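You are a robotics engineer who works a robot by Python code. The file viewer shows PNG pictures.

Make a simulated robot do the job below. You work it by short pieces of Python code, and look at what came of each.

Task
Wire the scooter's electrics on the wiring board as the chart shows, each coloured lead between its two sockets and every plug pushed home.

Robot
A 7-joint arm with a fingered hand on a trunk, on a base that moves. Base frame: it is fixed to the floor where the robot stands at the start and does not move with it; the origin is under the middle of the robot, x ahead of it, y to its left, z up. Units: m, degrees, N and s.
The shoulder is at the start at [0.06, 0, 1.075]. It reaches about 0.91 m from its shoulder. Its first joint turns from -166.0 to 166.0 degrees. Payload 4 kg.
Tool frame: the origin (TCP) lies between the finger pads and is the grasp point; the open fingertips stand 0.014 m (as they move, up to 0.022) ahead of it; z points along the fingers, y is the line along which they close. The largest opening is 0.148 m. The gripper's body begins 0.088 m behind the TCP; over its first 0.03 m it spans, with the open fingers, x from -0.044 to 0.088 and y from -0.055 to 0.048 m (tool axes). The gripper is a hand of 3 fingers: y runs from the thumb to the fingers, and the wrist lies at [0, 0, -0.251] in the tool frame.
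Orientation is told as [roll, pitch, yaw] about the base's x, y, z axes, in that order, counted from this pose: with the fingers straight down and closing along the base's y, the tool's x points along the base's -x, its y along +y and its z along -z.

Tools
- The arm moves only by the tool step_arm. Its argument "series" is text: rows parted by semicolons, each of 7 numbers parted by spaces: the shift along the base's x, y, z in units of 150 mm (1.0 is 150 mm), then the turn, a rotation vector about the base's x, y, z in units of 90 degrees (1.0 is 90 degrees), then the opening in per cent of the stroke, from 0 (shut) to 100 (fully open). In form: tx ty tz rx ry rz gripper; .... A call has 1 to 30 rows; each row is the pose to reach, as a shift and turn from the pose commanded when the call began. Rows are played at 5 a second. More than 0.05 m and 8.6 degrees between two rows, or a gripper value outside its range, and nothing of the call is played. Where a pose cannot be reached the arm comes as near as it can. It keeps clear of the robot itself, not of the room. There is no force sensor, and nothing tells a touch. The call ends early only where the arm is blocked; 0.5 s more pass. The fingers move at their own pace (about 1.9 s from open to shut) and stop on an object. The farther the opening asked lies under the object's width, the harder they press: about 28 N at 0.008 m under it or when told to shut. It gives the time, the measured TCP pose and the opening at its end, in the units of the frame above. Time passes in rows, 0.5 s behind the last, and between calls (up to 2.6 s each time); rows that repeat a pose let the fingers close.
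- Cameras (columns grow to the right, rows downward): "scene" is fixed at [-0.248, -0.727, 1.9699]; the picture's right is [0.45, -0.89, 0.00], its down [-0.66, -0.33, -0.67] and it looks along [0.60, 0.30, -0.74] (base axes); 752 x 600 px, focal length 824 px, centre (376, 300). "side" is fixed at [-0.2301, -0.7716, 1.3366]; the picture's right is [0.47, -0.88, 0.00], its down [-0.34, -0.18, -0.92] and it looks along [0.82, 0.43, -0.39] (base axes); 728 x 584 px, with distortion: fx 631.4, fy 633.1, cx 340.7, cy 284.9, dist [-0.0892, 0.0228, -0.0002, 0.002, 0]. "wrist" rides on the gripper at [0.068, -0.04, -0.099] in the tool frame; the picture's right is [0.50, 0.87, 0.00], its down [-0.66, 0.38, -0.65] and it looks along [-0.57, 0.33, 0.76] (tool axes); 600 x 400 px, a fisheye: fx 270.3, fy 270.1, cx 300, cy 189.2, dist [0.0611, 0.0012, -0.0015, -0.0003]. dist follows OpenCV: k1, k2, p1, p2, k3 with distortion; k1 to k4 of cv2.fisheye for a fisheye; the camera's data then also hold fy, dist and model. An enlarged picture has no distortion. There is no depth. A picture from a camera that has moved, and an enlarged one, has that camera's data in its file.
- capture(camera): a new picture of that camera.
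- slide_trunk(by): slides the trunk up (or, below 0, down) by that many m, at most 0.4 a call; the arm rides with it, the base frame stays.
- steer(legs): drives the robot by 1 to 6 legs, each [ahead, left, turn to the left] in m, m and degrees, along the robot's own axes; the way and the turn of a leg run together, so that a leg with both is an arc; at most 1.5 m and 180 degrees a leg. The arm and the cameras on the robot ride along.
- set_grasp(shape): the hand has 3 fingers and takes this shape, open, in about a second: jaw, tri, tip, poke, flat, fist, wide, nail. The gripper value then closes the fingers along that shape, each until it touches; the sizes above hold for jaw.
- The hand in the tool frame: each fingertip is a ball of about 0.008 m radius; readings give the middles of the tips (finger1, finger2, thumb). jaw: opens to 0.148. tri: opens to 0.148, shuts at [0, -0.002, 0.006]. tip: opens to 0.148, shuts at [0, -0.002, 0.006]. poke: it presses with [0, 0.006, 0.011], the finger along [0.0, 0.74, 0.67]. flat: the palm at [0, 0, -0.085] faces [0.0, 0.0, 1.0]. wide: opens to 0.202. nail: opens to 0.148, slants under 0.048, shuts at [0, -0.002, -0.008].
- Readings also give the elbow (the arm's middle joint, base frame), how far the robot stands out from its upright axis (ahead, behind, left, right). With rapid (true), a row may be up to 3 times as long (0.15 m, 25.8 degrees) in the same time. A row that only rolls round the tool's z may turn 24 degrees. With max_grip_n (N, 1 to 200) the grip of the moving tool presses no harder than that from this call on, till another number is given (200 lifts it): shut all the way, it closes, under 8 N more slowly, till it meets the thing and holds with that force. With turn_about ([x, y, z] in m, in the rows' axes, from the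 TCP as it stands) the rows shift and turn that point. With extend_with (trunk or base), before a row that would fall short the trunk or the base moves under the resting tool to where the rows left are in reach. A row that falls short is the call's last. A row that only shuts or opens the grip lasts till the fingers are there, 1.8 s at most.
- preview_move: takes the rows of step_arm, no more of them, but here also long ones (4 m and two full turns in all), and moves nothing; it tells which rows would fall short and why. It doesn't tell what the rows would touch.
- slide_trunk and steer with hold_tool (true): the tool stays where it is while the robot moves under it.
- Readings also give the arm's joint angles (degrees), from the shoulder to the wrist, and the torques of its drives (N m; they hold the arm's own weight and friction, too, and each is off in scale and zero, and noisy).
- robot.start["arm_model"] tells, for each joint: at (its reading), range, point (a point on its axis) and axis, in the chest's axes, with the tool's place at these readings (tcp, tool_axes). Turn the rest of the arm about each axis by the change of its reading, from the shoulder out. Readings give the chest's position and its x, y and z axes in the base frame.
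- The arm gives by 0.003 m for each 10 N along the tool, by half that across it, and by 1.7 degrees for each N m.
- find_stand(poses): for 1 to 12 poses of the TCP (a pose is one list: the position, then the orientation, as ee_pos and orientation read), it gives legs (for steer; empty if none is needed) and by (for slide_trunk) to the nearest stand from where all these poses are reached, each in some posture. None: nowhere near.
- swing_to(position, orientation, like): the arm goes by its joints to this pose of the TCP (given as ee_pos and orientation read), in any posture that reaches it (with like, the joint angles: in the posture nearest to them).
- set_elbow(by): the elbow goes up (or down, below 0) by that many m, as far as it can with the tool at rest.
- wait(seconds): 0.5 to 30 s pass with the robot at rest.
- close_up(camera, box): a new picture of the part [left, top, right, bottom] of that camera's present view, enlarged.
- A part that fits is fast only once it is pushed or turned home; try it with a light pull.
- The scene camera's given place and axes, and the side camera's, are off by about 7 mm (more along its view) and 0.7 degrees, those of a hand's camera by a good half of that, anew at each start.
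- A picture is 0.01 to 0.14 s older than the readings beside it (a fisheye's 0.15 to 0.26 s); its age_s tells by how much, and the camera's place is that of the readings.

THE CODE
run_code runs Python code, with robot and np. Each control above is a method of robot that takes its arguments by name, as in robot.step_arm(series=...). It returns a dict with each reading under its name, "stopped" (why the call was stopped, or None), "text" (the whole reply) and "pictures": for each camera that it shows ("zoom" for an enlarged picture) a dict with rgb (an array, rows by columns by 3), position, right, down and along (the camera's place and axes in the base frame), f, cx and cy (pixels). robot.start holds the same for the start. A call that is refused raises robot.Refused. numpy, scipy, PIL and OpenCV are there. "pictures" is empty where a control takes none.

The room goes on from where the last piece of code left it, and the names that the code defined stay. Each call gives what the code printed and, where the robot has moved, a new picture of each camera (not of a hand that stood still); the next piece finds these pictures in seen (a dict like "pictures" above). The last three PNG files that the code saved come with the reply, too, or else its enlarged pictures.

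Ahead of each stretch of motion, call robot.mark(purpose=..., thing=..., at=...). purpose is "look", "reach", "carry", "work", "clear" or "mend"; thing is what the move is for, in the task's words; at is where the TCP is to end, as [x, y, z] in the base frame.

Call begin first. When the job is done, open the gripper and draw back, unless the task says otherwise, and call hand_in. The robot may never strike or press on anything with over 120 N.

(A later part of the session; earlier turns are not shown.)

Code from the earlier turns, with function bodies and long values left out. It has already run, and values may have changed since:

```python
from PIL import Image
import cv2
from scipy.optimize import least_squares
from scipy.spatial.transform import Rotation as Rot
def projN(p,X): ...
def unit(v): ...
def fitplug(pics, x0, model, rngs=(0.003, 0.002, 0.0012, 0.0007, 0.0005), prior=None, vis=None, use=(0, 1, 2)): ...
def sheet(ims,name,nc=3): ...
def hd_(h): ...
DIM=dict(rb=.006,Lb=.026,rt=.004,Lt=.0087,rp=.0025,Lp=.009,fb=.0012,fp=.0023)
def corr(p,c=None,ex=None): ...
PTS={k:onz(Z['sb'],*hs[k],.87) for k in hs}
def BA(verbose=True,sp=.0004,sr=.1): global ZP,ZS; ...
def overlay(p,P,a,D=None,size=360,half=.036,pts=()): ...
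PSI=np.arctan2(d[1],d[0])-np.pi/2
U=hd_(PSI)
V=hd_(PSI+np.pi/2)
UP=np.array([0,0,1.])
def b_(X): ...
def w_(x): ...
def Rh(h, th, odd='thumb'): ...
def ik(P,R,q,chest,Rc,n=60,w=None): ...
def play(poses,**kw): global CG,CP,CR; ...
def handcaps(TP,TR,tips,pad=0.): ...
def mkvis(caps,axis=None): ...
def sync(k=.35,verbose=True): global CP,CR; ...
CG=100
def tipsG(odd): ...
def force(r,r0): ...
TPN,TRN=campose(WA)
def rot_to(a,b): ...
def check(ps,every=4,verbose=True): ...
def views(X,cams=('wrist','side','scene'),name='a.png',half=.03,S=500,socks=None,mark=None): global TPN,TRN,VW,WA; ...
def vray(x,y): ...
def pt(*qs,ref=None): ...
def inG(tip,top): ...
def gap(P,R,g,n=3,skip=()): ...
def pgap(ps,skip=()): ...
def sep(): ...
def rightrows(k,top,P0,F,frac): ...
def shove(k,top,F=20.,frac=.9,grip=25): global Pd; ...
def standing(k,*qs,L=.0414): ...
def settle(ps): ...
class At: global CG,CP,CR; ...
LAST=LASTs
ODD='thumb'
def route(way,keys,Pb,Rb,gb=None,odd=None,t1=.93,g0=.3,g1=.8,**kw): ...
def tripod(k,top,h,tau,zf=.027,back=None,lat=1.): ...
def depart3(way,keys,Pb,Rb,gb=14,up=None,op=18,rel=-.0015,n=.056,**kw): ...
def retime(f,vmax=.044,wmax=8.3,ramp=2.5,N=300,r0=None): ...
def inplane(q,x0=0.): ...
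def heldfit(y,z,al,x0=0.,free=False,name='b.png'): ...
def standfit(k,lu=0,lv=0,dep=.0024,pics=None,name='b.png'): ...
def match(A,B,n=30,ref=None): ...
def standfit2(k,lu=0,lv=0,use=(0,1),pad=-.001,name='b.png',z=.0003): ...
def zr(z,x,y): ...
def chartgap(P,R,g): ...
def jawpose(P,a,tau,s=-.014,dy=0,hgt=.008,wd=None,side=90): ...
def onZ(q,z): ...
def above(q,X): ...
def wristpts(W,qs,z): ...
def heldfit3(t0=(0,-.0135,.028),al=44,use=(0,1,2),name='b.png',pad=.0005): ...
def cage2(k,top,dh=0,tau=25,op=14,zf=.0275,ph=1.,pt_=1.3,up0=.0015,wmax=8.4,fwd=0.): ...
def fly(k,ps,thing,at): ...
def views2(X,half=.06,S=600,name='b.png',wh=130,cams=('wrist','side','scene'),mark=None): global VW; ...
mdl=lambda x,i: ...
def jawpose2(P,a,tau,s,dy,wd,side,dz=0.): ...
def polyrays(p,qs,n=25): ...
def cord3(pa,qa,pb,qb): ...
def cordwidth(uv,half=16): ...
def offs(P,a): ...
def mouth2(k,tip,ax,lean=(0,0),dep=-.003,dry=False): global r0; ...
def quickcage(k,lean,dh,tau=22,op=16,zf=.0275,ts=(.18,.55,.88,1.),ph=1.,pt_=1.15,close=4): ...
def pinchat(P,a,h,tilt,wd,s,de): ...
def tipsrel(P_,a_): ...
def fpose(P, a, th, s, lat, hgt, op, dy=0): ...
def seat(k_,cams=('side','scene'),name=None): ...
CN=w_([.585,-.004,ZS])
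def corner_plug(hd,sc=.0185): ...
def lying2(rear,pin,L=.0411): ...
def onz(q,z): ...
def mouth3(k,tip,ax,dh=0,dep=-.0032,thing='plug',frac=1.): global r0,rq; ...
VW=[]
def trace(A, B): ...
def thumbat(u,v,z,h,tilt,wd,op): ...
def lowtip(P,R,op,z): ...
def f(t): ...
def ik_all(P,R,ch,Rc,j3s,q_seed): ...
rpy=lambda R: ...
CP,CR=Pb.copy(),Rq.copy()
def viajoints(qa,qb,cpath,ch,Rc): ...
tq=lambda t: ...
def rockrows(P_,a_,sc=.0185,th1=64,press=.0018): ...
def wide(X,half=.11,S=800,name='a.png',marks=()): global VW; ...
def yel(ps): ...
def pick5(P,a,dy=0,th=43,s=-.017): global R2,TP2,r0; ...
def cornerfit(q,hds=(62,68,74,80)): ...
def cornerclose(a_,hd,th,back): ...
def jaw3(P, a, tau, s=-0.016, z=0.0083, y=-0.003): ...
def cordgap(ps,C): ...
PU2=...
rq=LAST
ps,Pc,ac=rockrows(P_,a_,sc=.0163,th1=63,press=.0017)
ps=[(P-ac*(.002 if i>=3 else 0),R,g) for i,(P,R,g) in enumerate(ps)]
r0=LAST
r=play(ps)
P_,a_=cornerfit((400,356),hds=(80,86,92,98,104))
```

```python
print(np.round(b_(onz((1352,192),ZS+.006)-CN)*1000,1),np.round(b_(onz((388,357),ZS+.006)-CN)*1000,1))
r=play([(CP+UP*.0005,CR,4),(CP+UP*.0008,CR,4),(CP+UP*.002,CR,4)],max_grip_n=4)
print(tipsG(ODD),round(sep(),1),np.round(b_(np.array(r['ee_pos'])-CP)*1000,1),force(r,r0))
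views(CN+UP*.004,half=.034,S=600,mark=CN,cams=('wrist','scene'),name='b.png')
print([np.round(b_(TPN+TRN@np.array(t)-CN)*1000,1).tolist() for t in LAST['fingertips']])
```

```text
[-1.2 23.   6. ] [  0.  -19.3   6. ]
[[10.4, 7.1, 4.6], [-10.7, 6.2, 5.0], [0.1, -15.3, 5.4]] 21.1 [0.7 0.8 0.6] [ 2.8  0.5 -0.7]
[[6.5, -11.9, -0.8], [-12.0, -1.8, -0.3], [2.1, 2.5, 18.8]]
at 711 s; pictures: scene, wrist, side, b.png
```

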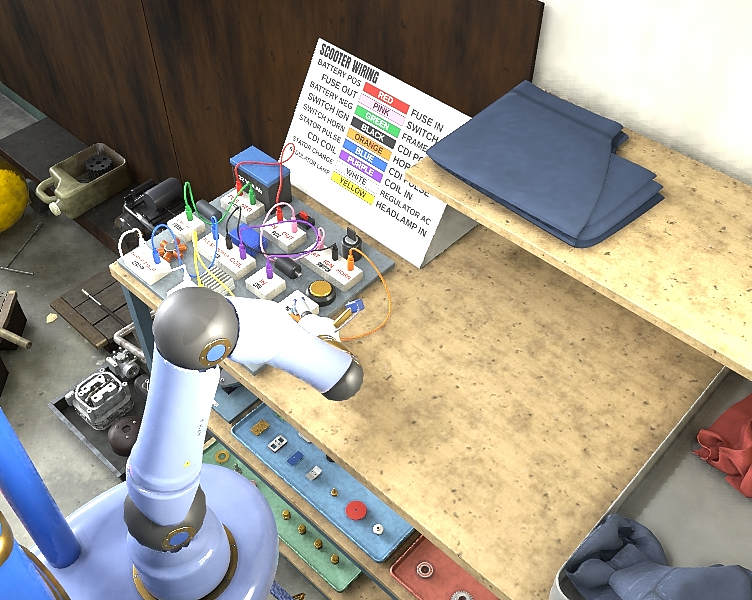

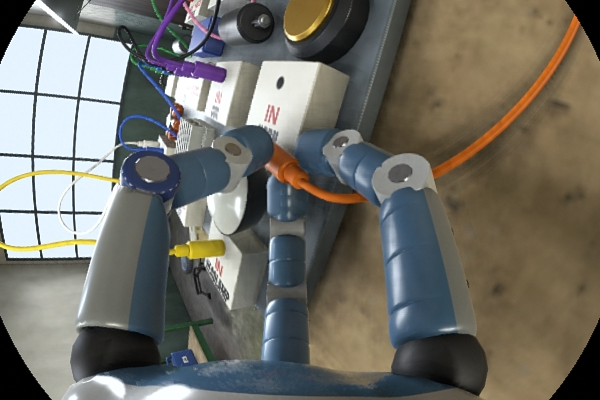

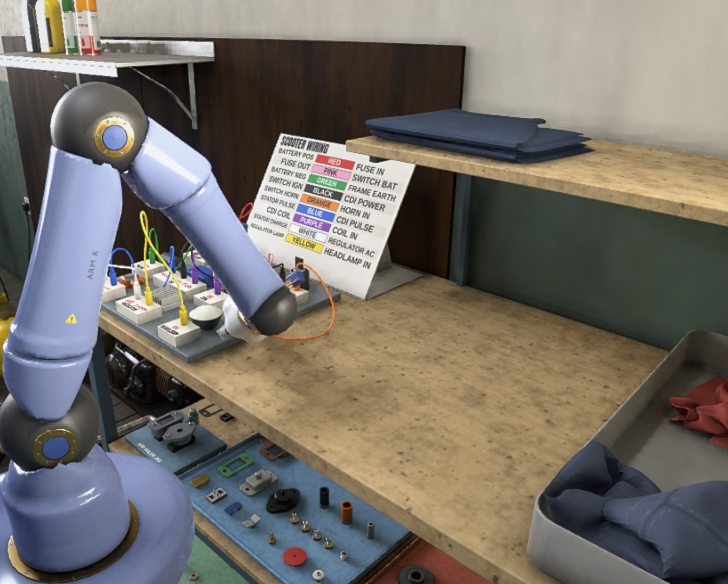

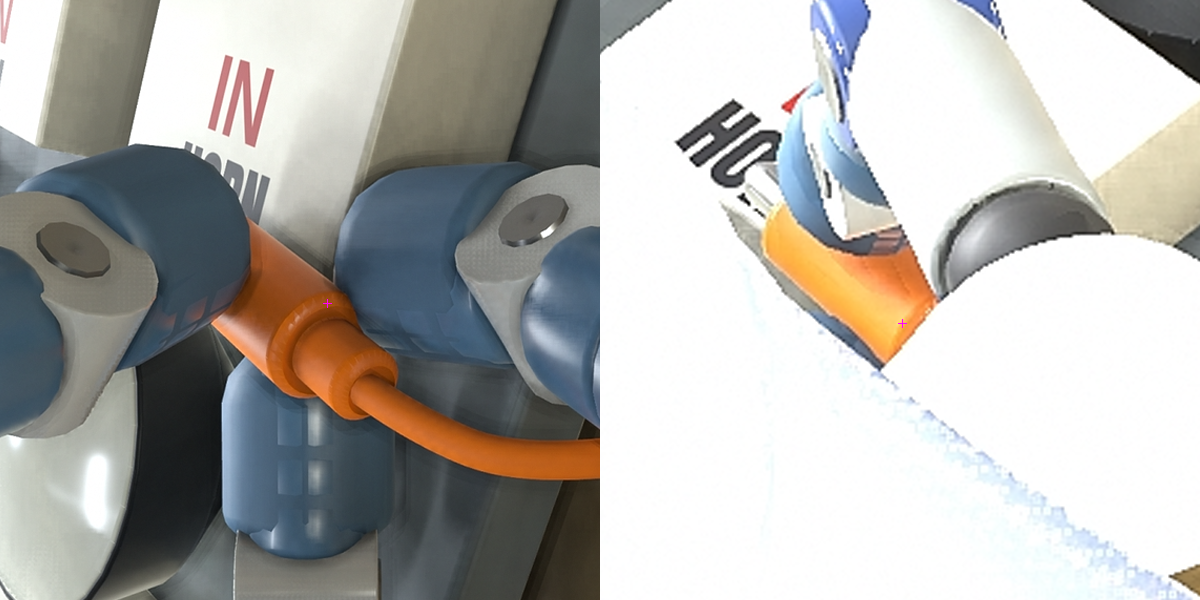

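```python
pin=onz((757,190),ZS+.006); rear=onz((367,390),ZS+.006); print(np.round(b_(pin-CN)*1000,1),np.round(b_(rear-CN)*1000,1),np.linalg.norm(pin-rear))
pics=[VW[0][0],VW[1][0]]; vis=mkvis(handcaps(TPN,TRN,LAST['fingertips'],.0005))
a0=unit(pin-rear); P0_=rear+a0*.0347
for use in ([0],):
    x,m,n,E=fitplug([pics[i] for i in use],np.r_[P0_[:2],np.arctan2(a0[1],a0[0])],lambda x,i:(np.r_[x[:2],ZS+.006],hd_(x[2]),DIM),rngs=(.001,.0007,.0005),vis=vis)
    print(np.round(b_(np.r_[x[:2],ZS]-CN)*1000,1),round(np.degrees(x[2]-PSI),1),round(m,2),n)
P_,a_=P0_,a0; print(np.degrees(np.arctan2(a0[1],a0[0])-PSI)); tipsrel(P_,a_)
Image.fromarray(np.hstack([overlay(p,P_,a_,size=600,half=.03) for p in pics])).save('b.png')
```

```text
[-0.6 22.8  6. ] [ -4.2 -17.5   6. ] 0.040482559918700575
[ 0.2 17.   0. ] 84.3 0.0 4
84.98482300945865
tips along/off [(28.1, 12.2), (19.7, 11.2), (14.2, 13.5)]
axis at tips [-2.3 -1.1  5.7] -19.1
at 711 s; pictures: b.png
```

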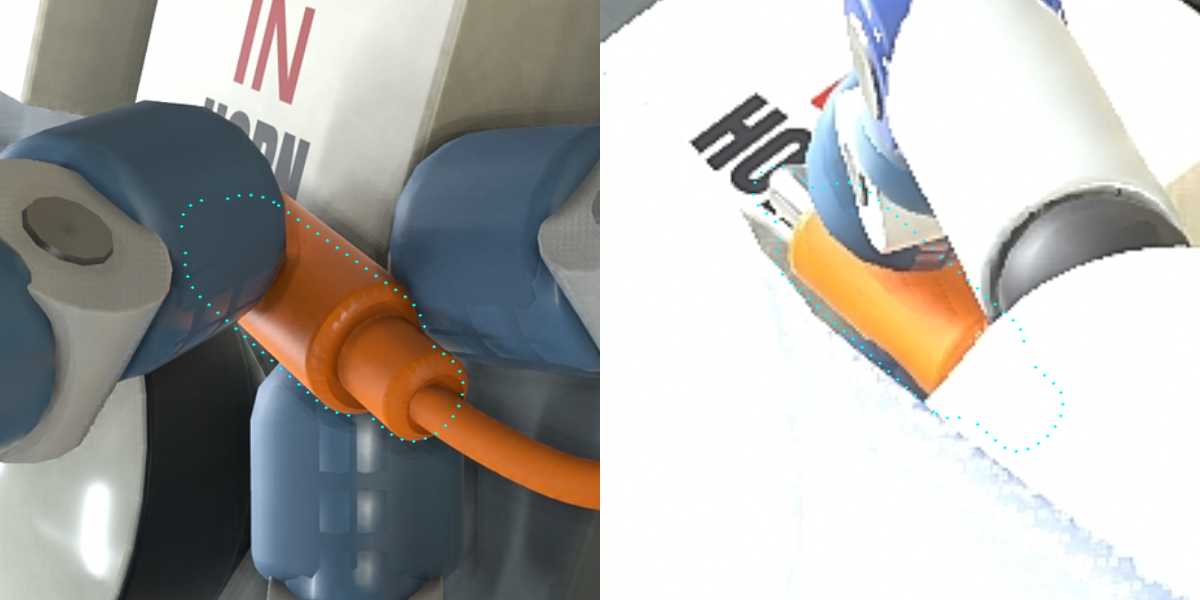

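```python
k='HORNIN'; H=PTS[k]
a_=hd_(np.radians(82.5)+PSI); P_=rear+w_([.0005,0,0])+a_*.0347
dT=TRN.T@a_; tipT=TRN.T@(P_+a_*.009-TPN); print(np.round(dT,3),np.round(tipT*1000,1))
dE=unit(np.array([dT[0]*.75,-np.sin(np.radians(16)),dT[2]+.06])); cE=np.array([-.001,-.002,.0057]); tE=cE+dE*.028; print(np.round(dE,3),np.round(tE*1000,1))
def upright(h,dE,tE,up):
    R0=Rh(h,0); R=rot_to(R0@dE,-UP)@R0; return H+UP*up-R@tE,R
ch=np.array(LAST['chest position']); Rc_=np.array(LAST['chest axes']).T
for h in (62,75,90,105,120,150,180):
    Ph,Rh_=upright(h,dE,tE,.011); q,e,el=ik(Ph,Rh_,np.array([-5,20,15,90,-15,75,120.]),ch,Rc_,80)
    print(h,np.round(q),gap(Ph-UP*.020,Rh_,4,n=4),gap(Ph-UP*.02,Rh_,14,n=2),yel([(Ph,Rh_,4)]),cordgap([(Ph-UP*.02,Rh_,4)],PU2))
```

```text
[-0.323 -0.431  0.843] [-10.3 -13.4  29.8]
[-0.249 -0.283  0.926] [-8.  -9.9 31.6]
62 [-32.  25.   3.  83. -22.  80. 158.] [('bHORN', 8), ('horn', 15), ('lamp', 16), ('plugCOILIN', 24)] [('bHORN', 6), ('horn', 12)] [74] [-9]
75 [-23.  22.  15.  89. -28.  76. 151.] [('bHORN', 8), ('horn', 16), ('lamp', 18), ('plugCOILIN', 18)] [('bHORN', 6), ('plugCOILIN', 13)] [67] [-1]
90 [-20.  18.  18.  95. -30.  69. 138.] [('bHORN', 8), ('horn', 18), ('plugCOILIN', 19), ('lamp', 23)] [('bHORN', 6), ('plugCOILIN', 14)] [61] [12]
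105 [-17.  15.  20. 100. -29.  61. 124.] [('bHORN', 8), ('horn', 17), ('lamp', 26), ('plugCOILIN', 28)] [('bHORN', 6), ('horn', 18)] [62] [27]
120 [-12.  11.  22. 105. -27.  54. 107.] [('bHORN', 8), ('horn', 17), ('lamp', 21), ('board', 30)] [('bHORN', 6), ('lamp', 18)] [68] [32]
150 [ -1.   7.  27. 110. -13.  43.  65.] [('bHORN', 8), ('lamp', 16), ('horn', 18), ('board', 30)] [('bHORN', 6), ('lamp', 11)] [67] [22]
180 [ 10.   8.  31. 109.   5.  43.  17.] [('bHORN', 8), ('horn', 15), ('lamp', 18), ('board', 30)] [('bHORN', 6), ('lamp', 13)] [66] [19]
at 711 s; pictures: none, as the robot has not moved
```

```python
Ph,Rh_=upright(105,dE,tE,.012); print(b_(Ph))
pre=[(CP+UP*.003,CR,CG),(CP+UP*.011,CR,CG)]
way=[(.586,-.008,.893),(.598,.004,.909),(.613,.018,.909)]
with At(*pre[-1]):
    rt=route(way,[(.45,82,30,228)],Ph,Rh_,t1=.95,vmax=.03)
ps=settle(pre+rt); check(ps,every=3); pgap(ps); print(yel(ps))
tz=[round(float((p[0]+p[1]@tE)[2]-ZS)*1000) for p in ps]; print(tz)
if min(gap(*p,n=1)[0][1] for p in ps[3:])>=6 and min(tz[3:])>=8:
    robot.mark(purpose='carry',thing='second plug of the orange lead to HORN IN',at=Ph.tolist())
    r=play(ps); print(tipsG(ODD),round(sep(),1))
    W=sync()
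    views(H+UP*.024,half=.034,S=600,socks=[k],mark=H)
```

```text
[0.6206 0.0239 0.9036]
   2 [ 17   9   8 137  86  56  39] [ 0.581 -0.011  0.877] 0.236
   5 [ 11   0  11 130  62  43  62] [ 0.586 -0.008  0.893] 0.2
   8 [  5  -1  18 119  22  39  95] [0.595 0.    0.906] 0.176
   11 [ -3   6  24 109 -13  49 118] [0.605 0.011 0.911] 0.181
   14 [-11  14  26 101 -31  62 125] [0.618 0.022 0.906] 0.196
   16 [-11  15  26 100 -31  62 125] [0.621 0.024 0.904] 0.197
rows 17 ik err 0.0001 shelf gap 0.175 joint margin 9 lowest [30, 38, 39, 43, 49, 54, 59, 63, 67, 70, 72, 73, 73, 72, 68, 66, 66]
least gap ('bHORN', 2) at row 0 of 17 [2, 6, 7, 10, 14, 18, 23, 27, 31, 33, 35, 36, 37, 35, 32, 29, 29]
[124, 123, 122, 118, 113, 107, 101, 96, 91, 87, 84, 80, 77, 68, 63, 62, 62]
[5, 13, 14, 14, 16, 18, 20, 21, 22, 22, 22, 21, 19, 17, 14, 12, 12]
[[10.3, 6.3, 4.3], [-10.7, 6.2, 5.0], [0.1, -15.3, 5.4]] 21.0
err mm [ 0.5  0.4 -0.2] deg [ 0.13 -0.01  0.11]
HORNIN -;
at 715 s; pictures: scene, wrist, side, a.png
```

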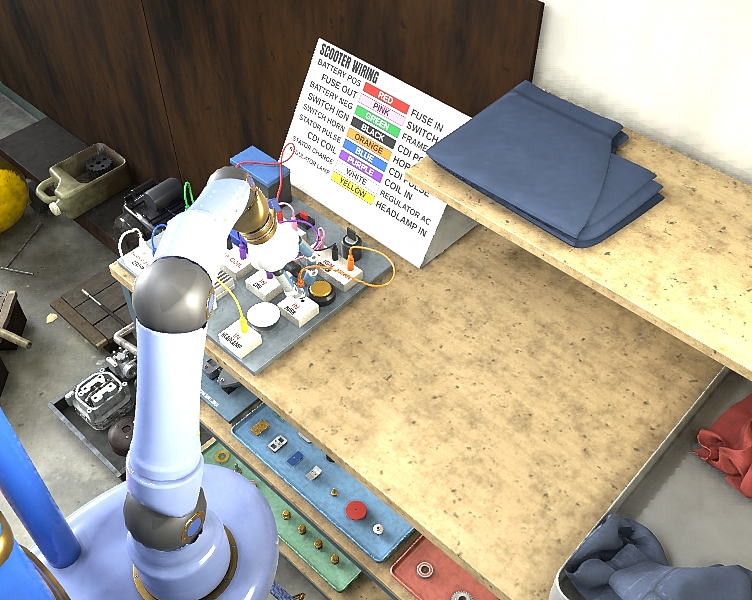

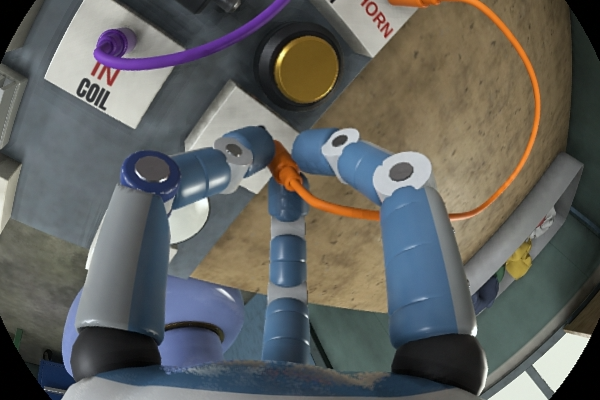

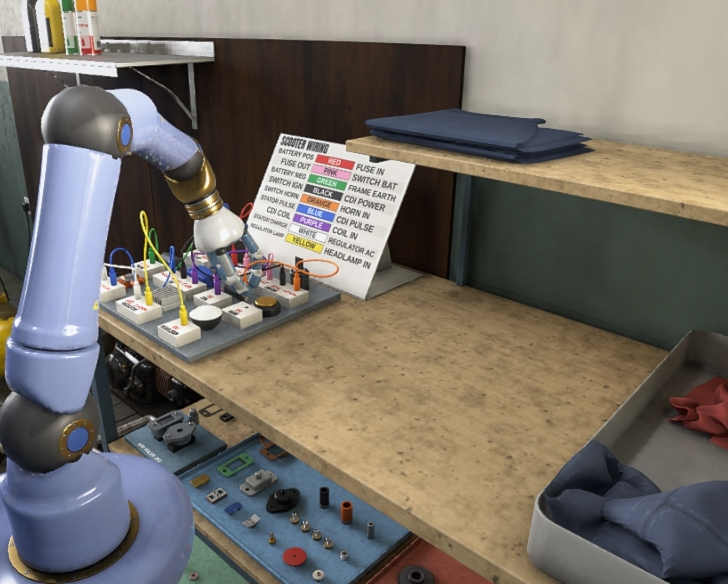

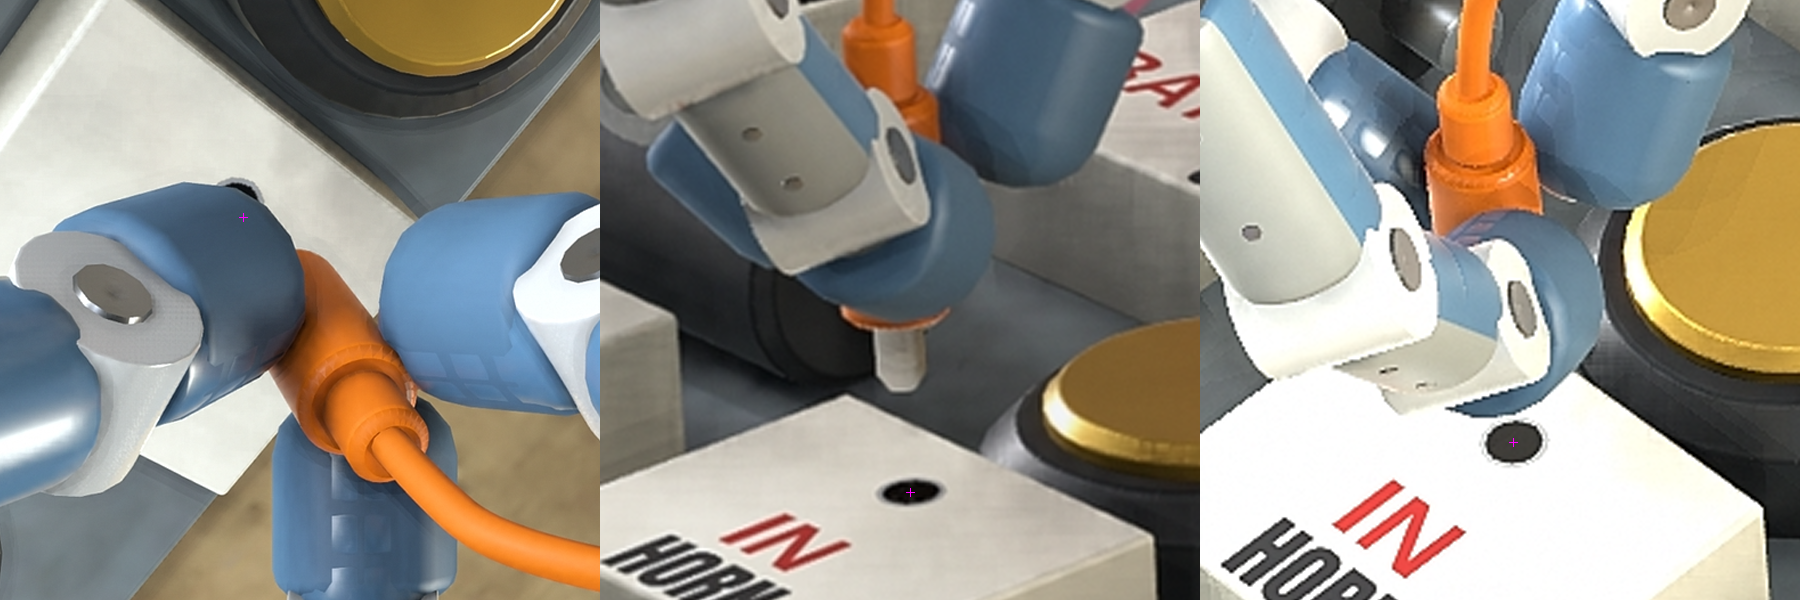

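```python
top=pt((880,28),(1475,94),ref=H)
o,d=vray(901,369); o2,d2=vray(1482,168)
def f(x):
    ax_=unit(x-top); return np.r_[np.cross(x-o,d),(np.linalg.norm(x-top)-.0411)*.3,np.cross(top+ax_*.0087-o2,d2)*.5]
c=least_squares(f,top-UP*.041,x_scale=.001).x; ax=unit(c-top); print(np.round(b_(c-H)*1000,1),np.linalg.norm(c-top),np.degrees(np.arctan(b_(-ax)[:2]/-ax[2])))
vis=mkvis(handcaps(TPN,TRN,LAST['fingertips'],.0008))
def mdl(x,i):
    a=-unit(w_([np.tan(x[0]),np.tan(x[1]),1.])); return H+w_(x[2:5]),a,DIM
x0=np.r_[np.arctan(b_(-ax)[:2]/-ax[2]),b_(c-ax*.0064-H)]
for use in ((1,2),(0,1,2)):
    x,m,n,E=fitplug([VW[i][0] for i in use],x0,mdl,rngs=(.0012,.0008,.0005),vis=vis); Pf,af,_=mdl(x,0)
    print(use,np.degrees(x[:2]).round(1),np.round(b_(Pf+af*.009-H)*1000,1),round(m,2),n)
    if len(use)==2: Pf2,af2=Pf,af
Image.fromarray(np.hstack([overlay(VW[i][0],Pf2,af2,size=600,half=.03) for i in (0,1,2)])).save('b.png')
```

```text
point [ 0.3  1.2 56.8] miss [0. 0.]
[-4.5 -5.4 18.4] 0.03933880609775072 [7.1143 9.7387]
(1, 2) [2.7 6.2] [-3.2 -3.5 14.8] 0.14 47
(0, 1, 2) [3.  6.1] [-3.1 -3.3 14.6] 0.12 47
at 715 s; pictures: b.png
```

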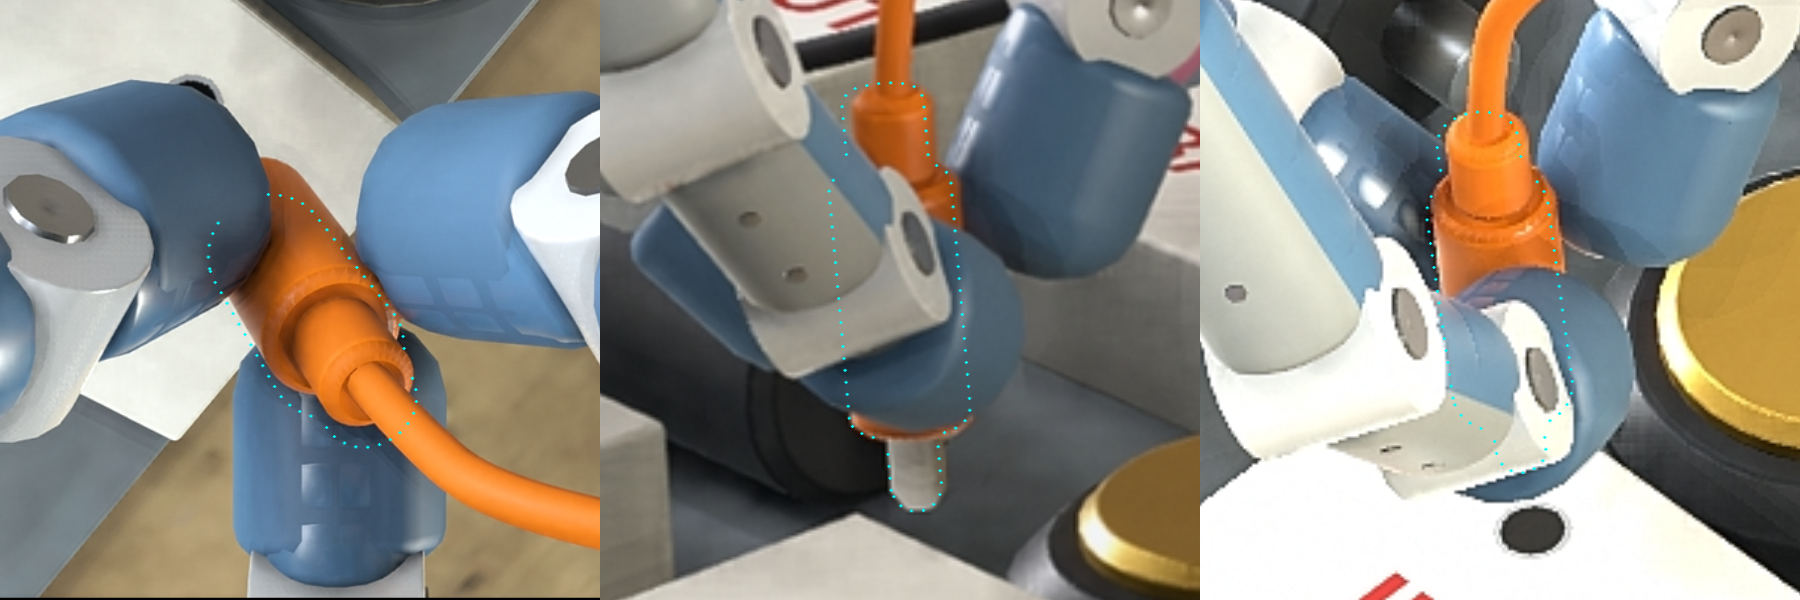

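```python
views(H+UP*.024,half=.034,S=600,mark=H)
p,o_,kk,S=VW[0]
def px(X): return np.round((projN(p,X)[0]-o_)*kk,1)
print(px(H),px(CN),px(w_([.633,.052,ZS])),px(w_([.633,-.004,ZS])))
# rim of the hole, drawn into an enlarged crop
im=cv2.warpAffine(p['rgb'],np.array([[kk*4,0,-(o_[0]+170/kk)*kk*4+.5*kk*4-.5],[0,kk*4,-(o_[1]+140/kk)*kk*4+.5*kk*4-.5]]),(600,600),flags=cv2.INTER_CUBIC)
for t in np.linspace(0,2*np.pi,48):
    for rr in (.003,.0037):
        q=(px(H+rr*(U*np.cos(t)+V*np.sin(t)))-[170,140])*4; cv2.circle(im,tuple(np.round(q).astype(int)),1,(0,255,255),-1)
p2,o2_,kk2,_=VW[2]
im2=cv2.warpAffine(p2['rgb'],np.array([[kk2*4,0,-(o2_[0]+240/kk2)*kk2*4+.5*kk2*4-.5],[0,kk2*4,-(o2_[1]+370/kk2)*kk2*4+.5*kk2*4-.5]]),(600,600),flags=cv2.INTER_CUBIC)
for t in np.linspace(0,2*np.pi,48):
    for rr in (.003,.0037):
        q=((projN(p2,H+rr*(U*np.cos(t)+V*np.sin(t)))[0]-o2_)*kk2-[240,370])*4; cv2.circle(im2,tuple(np.round(q).astype(int)),1,(255,0,255),-1)
sheet([im,im2],'b.png',2)
```

```text
[243.3 217. ] [237.4 506.5] [122.3   1. ] [447.4 259. ]
at 715 s; pictures: a.png, b.png
```

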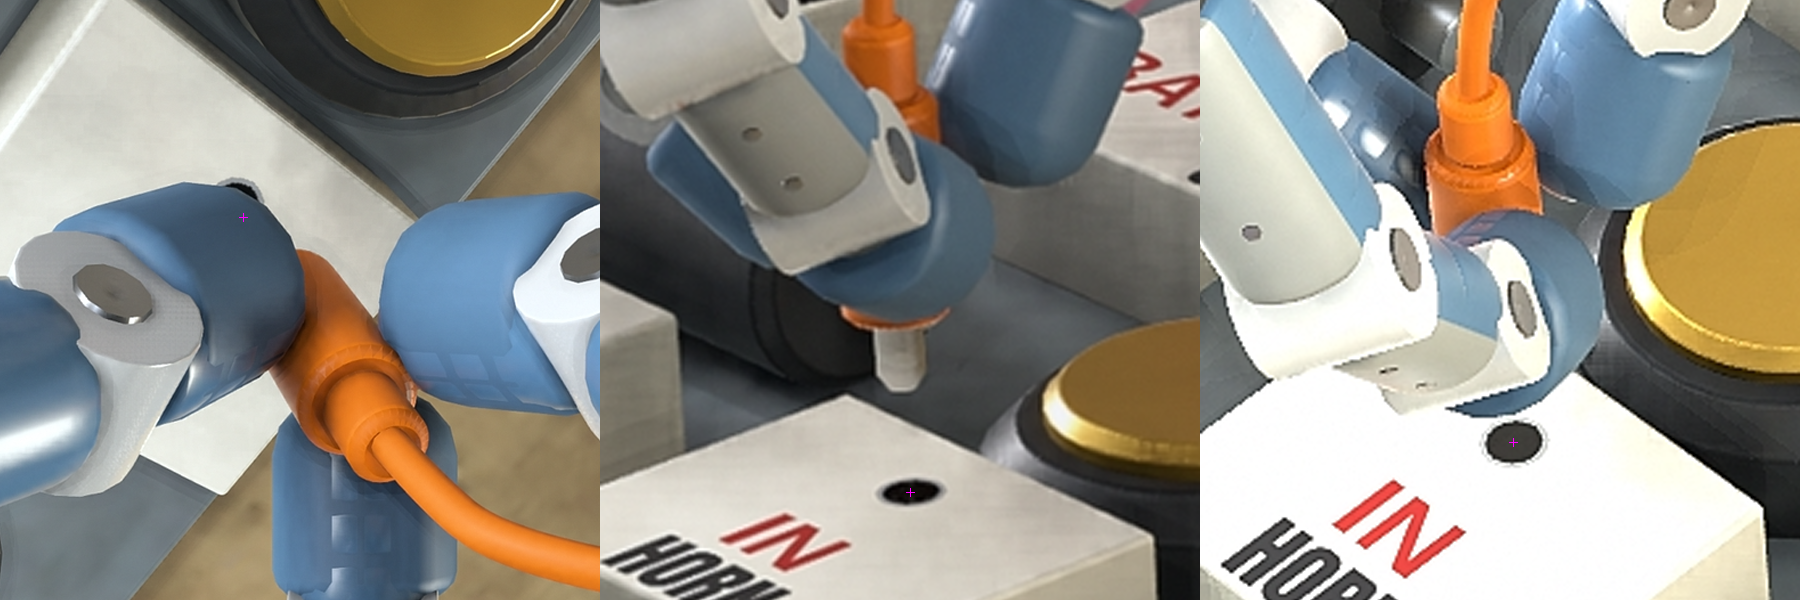

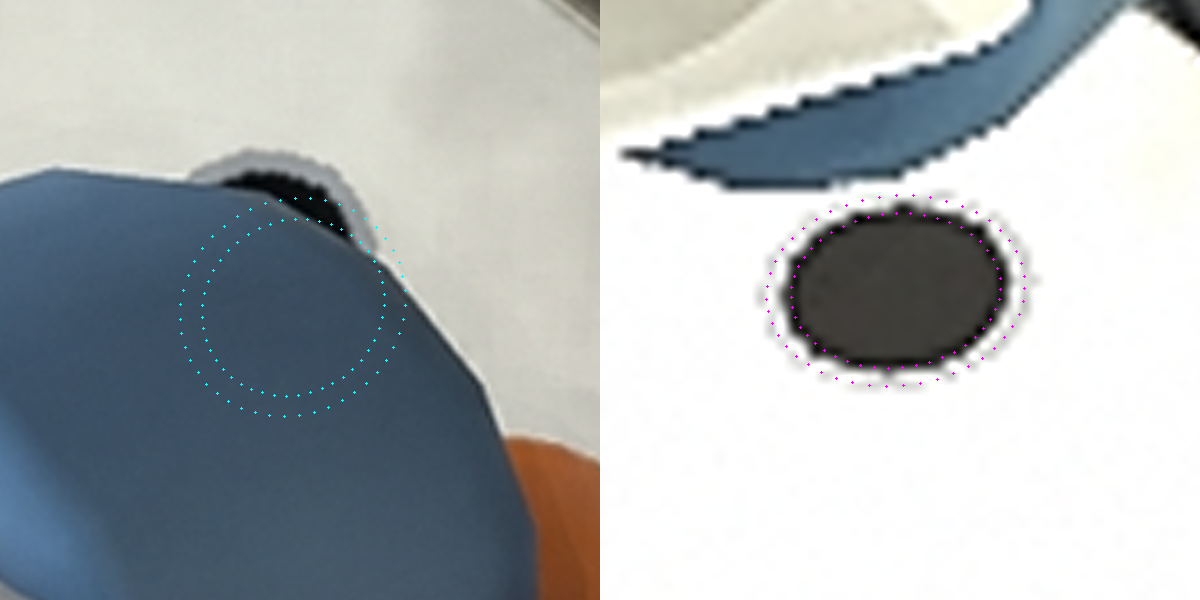

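```python
def realign(obs):
    global TPN,TRN
    p,o_,kk,S=VW[0]
    f=lambda e:np.concatenate([((projN(corr(p,None,e),X)[0]-o_)*kk-np.array(q))/sg for X,q,sg in obs]+[e[:3]/.001,e[3:]/np.radians(.15)])
    ex=least_squares(f,np.zeros(6),x_scale=.001).x; print('ex',np.round(b_(ex[:3])*1000,1),np.round(np.degrees(b_(ex[3:])),2))
    VW[0]=(corr(p,None,ex),o_,kk,S); TPN=TPN+ex[:3]+np.cross(ex[3:],TPN-p['position']); TRN=Rot.from_rotvec(ex[3:]).as_matrix()@TRN
realign([(H,(234.6,206.5),1.),(CN,(223,494),4.)])
top=pt((389,448),(880,28),(1475,94),ref=H)
for use,vv in (((0,1,2),mkvis(handcaps(TPN,TRN,LAST['fingertips'],-.001))),):
    for lean0 in (0,3,6):
        x0=np.r_[np.radians([lean0*.6,lean0]),0,0,0]; a0=mdl(x0,0)[1]; x0[2:]=b_(top+a0*.0347-H)
        x,m,n,E=fitplug([VW[i][0] for i in use],x0,mdl,rngs=(.0012,.0008,.0005),vis=vv); Pf,af,_=mdl(x,0)
        print(lean0,np.degrees(x[:2]).round(1),np.round(b_(Pf+af*.009-H)*1000,1),round(m,2),n,[sum(len(z) for z in e[0]) for e in E])
        if lean0==3: Pf2,af2=Pf,af
Image.fromarray(np.hstack([overlay(VW[i][0],Pf2,af2,size=600,half=.03) for i in (0,1,2)])).save('b.png')
```

```text
ex [-0.2 -1.1  0.9] [-0.1   0.04  0.05]
point [-0.4  0.5 57.4] miss [0.2 0.2 0.2]
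0 [2.1 3.7] [-1.3 -1.  13.4] 0.09 70 [15, 44, 11]
3 [2.2 4. ] [-1.4 -1.2 13.4] 0.14 72 [16, 43, 13]
6 [2.3 4.1] [-1.5 -1.3 13.4] 0.13 67 [16, 41, 10]
at 715 s; pictures: b.png
```

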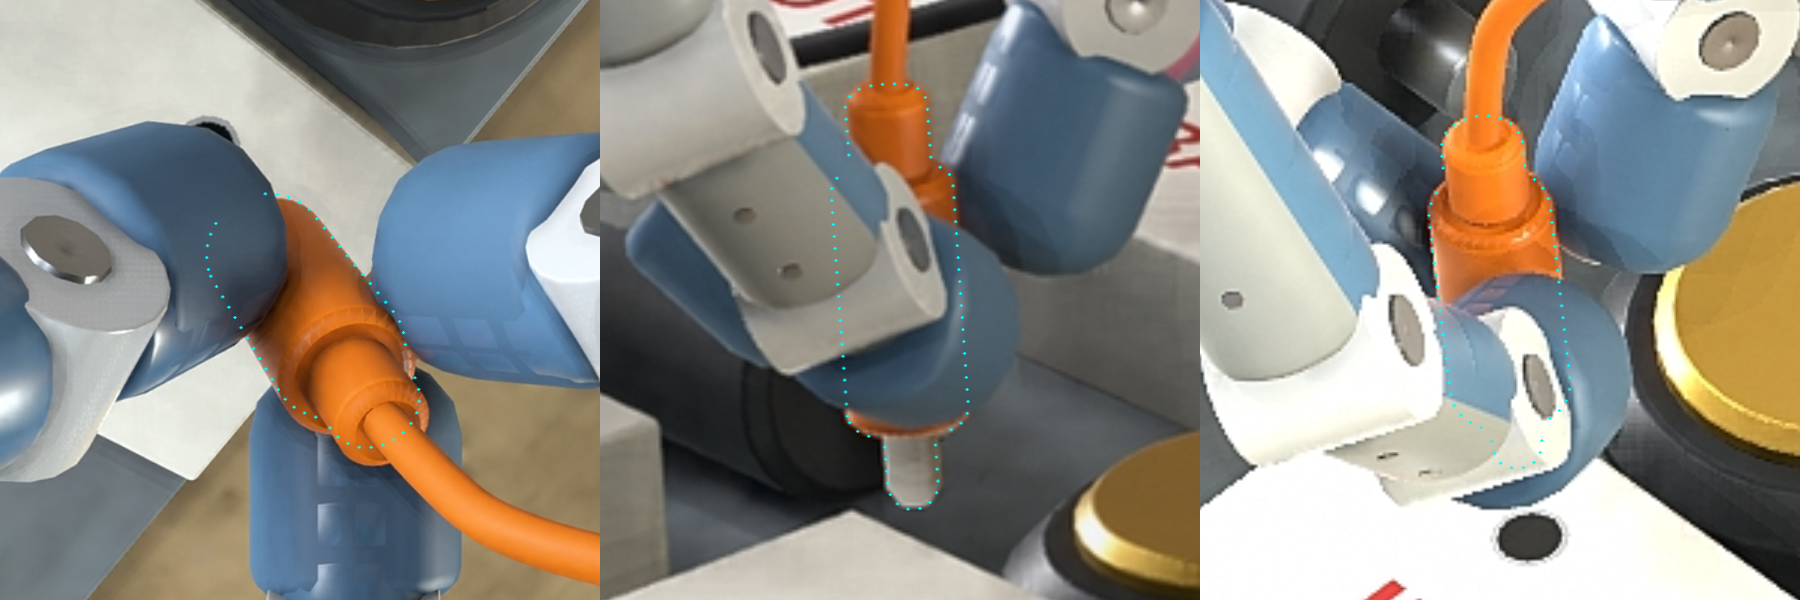

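```python
tip=H+w_([-.00125,-.00085,.0134]); ax=unit(tip-top); print(np.degrees(np.arctan(b_(-ax)[:2]/-ax[2]))); inG(tip,top)
mouth3(k,tip,ax,0,thing='second plug of the orange lead into HORN IN')
```

```text
[1.1629 1.7993]
tip in hand [-8.8 -9.3 30.5] alpha 15.5 beta -16.1 len 44.0
rows 4 ik err 0.0001 shelf gap 0.198 joint margin 44 lowest [61, 56, 54, 49]
F [-0.2 -0.1  2.4] tips [[10.3, 6.3, 4.3], [-10.7, 6.2, 5.0], [0.1, -15.3, 5.4]] lag [ 0.5  0.6 -0.7]
at 716 s; pictures: scene, wrist, side, a.png
```

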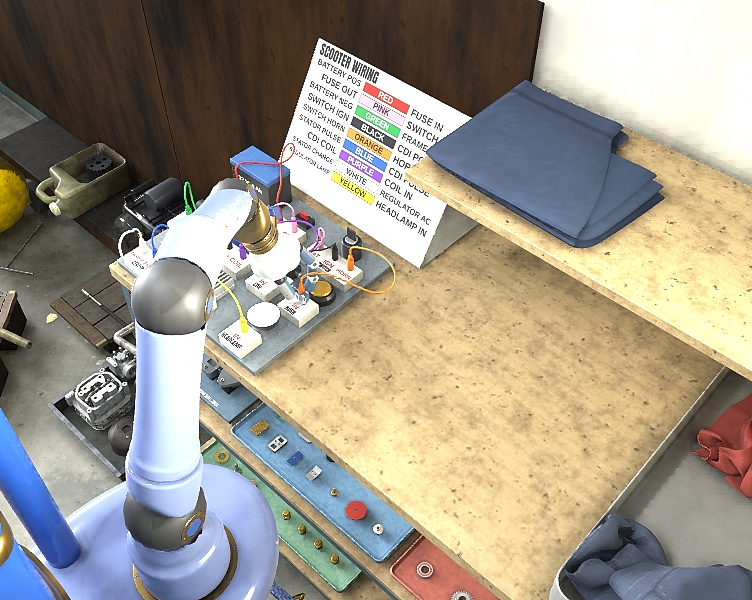

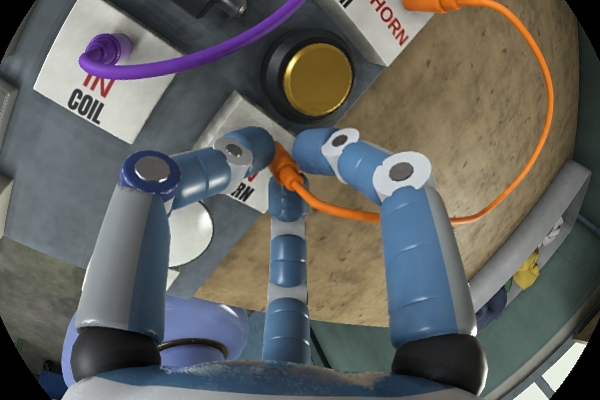

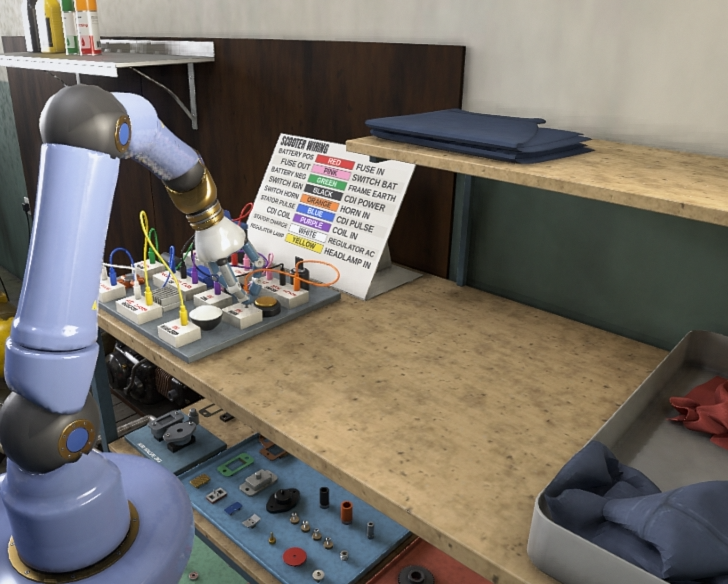

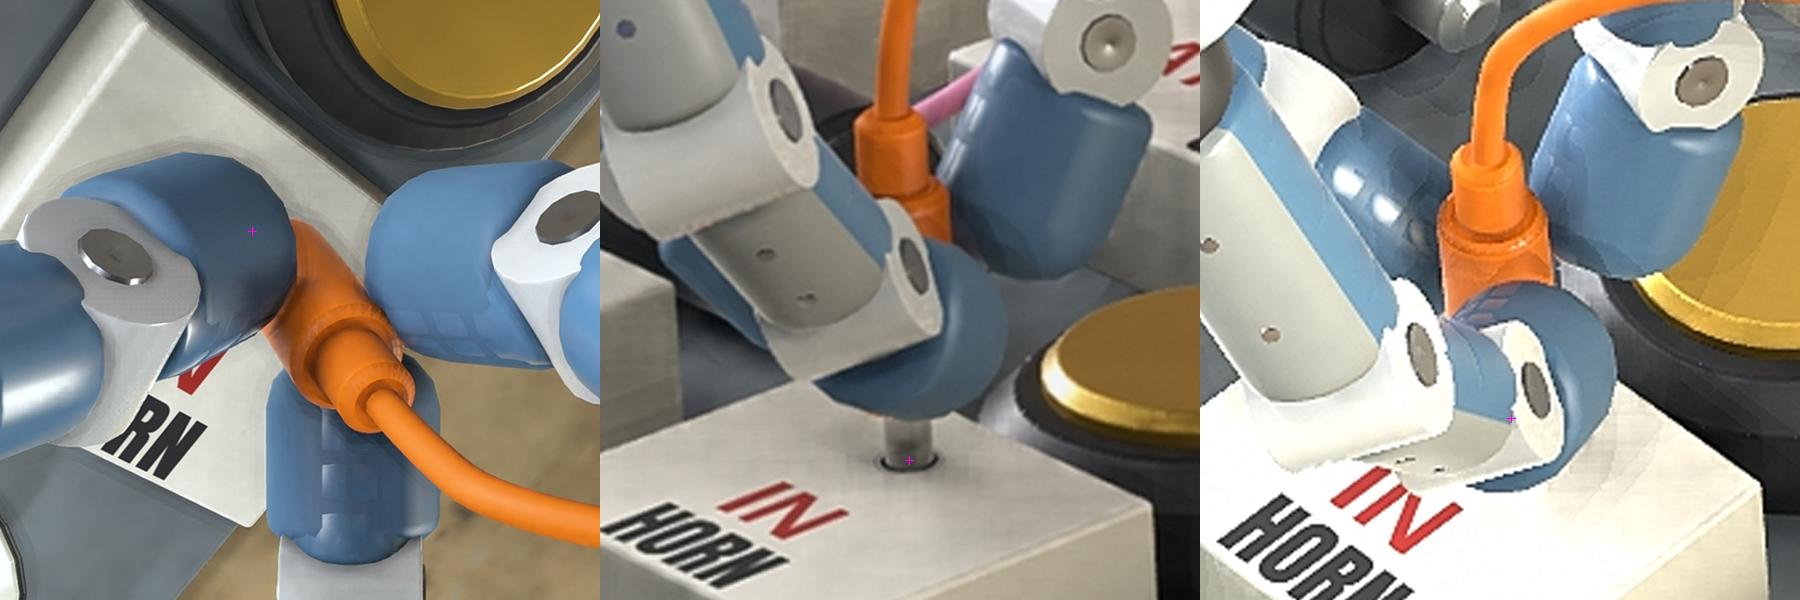

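```python
robot.mark(purpose='work',thing='push the orange plug home in HORN IN',at=(CP-UP*.007).tolist())
r=play([(CP-UP*.0007,CR,0)],max_grip_n=25); print(tipsG(ODD),force(r,rq))
views(H+UP*.02,half=.034,S=600,mark=H)
```

```text
[[6.7, 5.3, 3.7], [-8.9, 6.0, 3.9], [-0.2, -12.8, 5.3]] [-1.8  1.6  1.9]
at 717 s; pictures: scene, wrist, side, a.png
```

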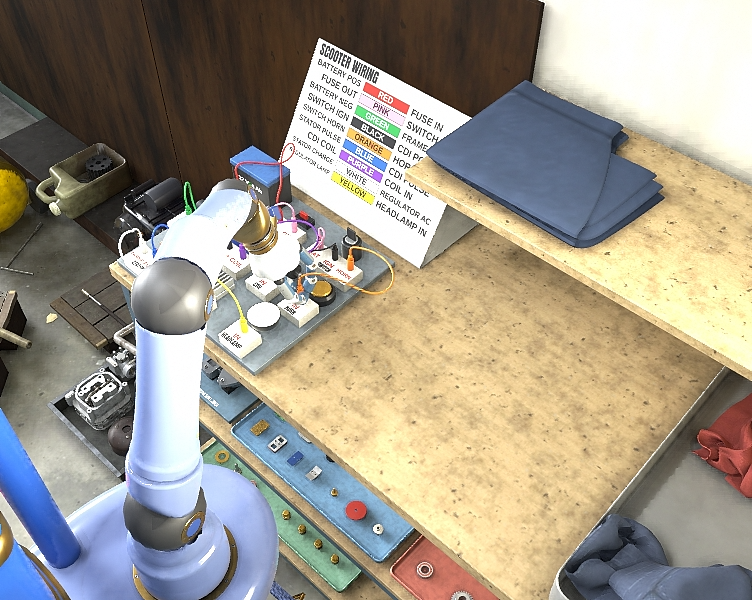

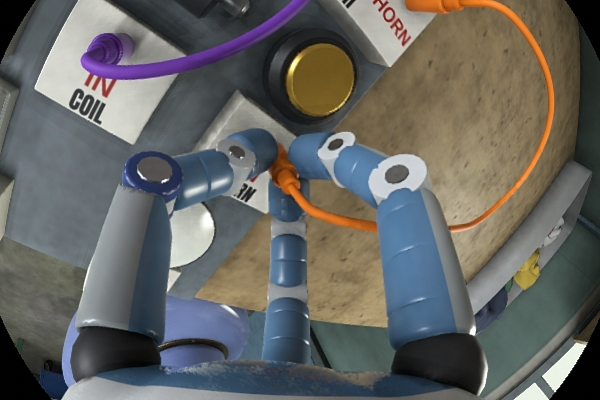

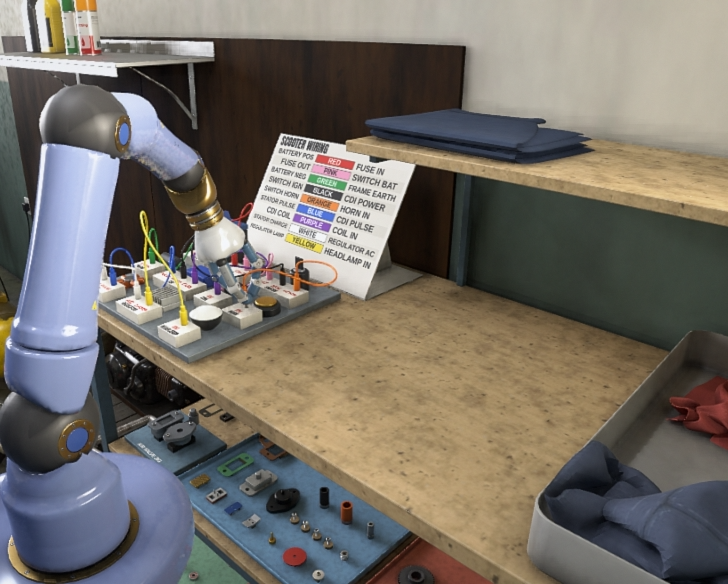

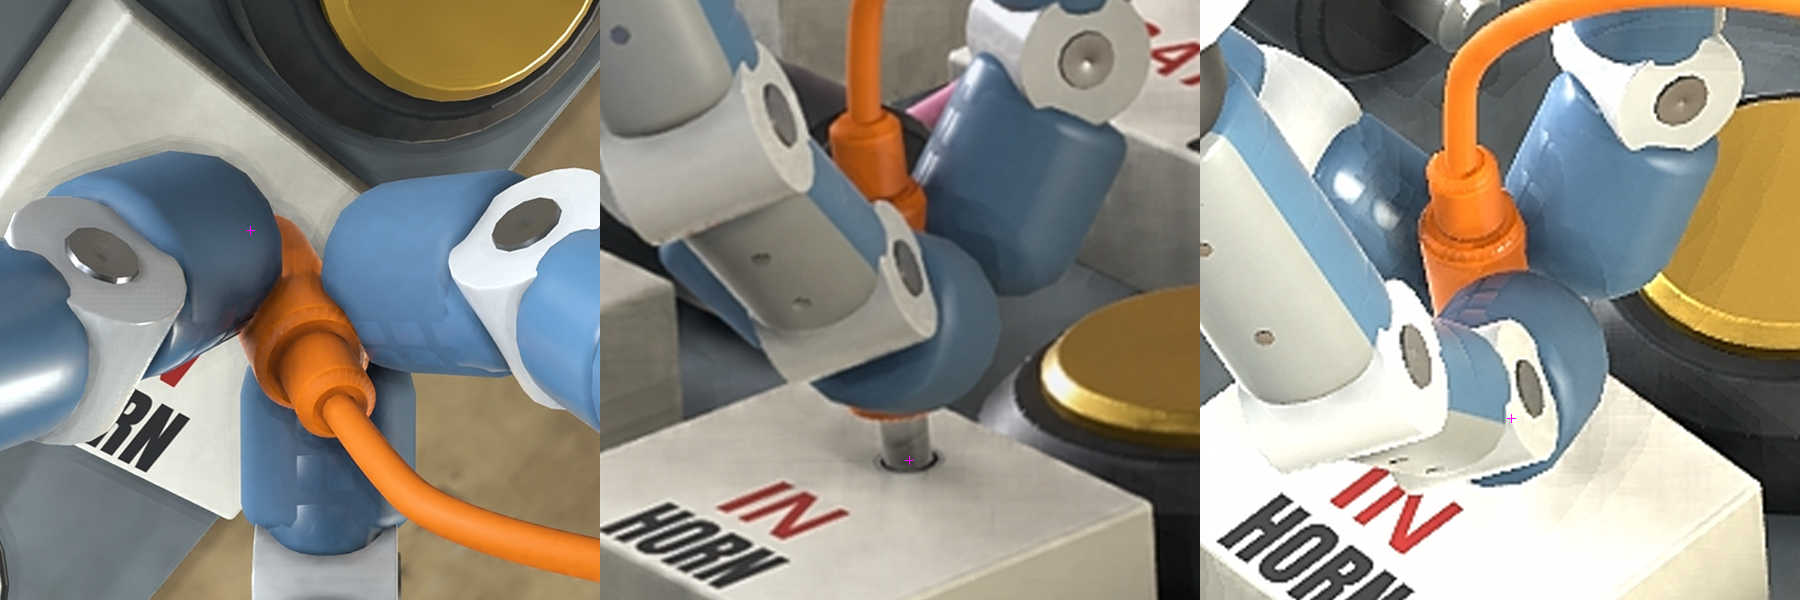

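```python
top=standing(k,(866,122),(1462,168))
d_=b_(top-H)
pp=rightrows(k,top,CP.copy(),25,.7); print(gap(pp[-1][0]+UP*.008,pp[-1][1],0,n=4))
if np.hypot(d_[0],d_[1])<.006: r=shove(k,top,F=25,frac=.7)
```

```text
top [-1.5  2.5 41.4] lean [-2.1  3.4] res 0.2
[('bHORN', 4), ('horn', 12), ('lamp', 26), ('board', 26)]
lean [-2.1  3.4] depth 2.2
[('bHORN', 4), ('horn', 12), ('lamp', 26)]
push F [-1.8  1.2 19.4] gone down 24.8 lag [-0.5  2.6  9.7] tips [[7.5, 5.9, 3.9], [-7.4, 6.7, 3.7], [0.4, -12.4, 3.7]]
at 718 s; pictures: scene, wrist, side, b.png
```

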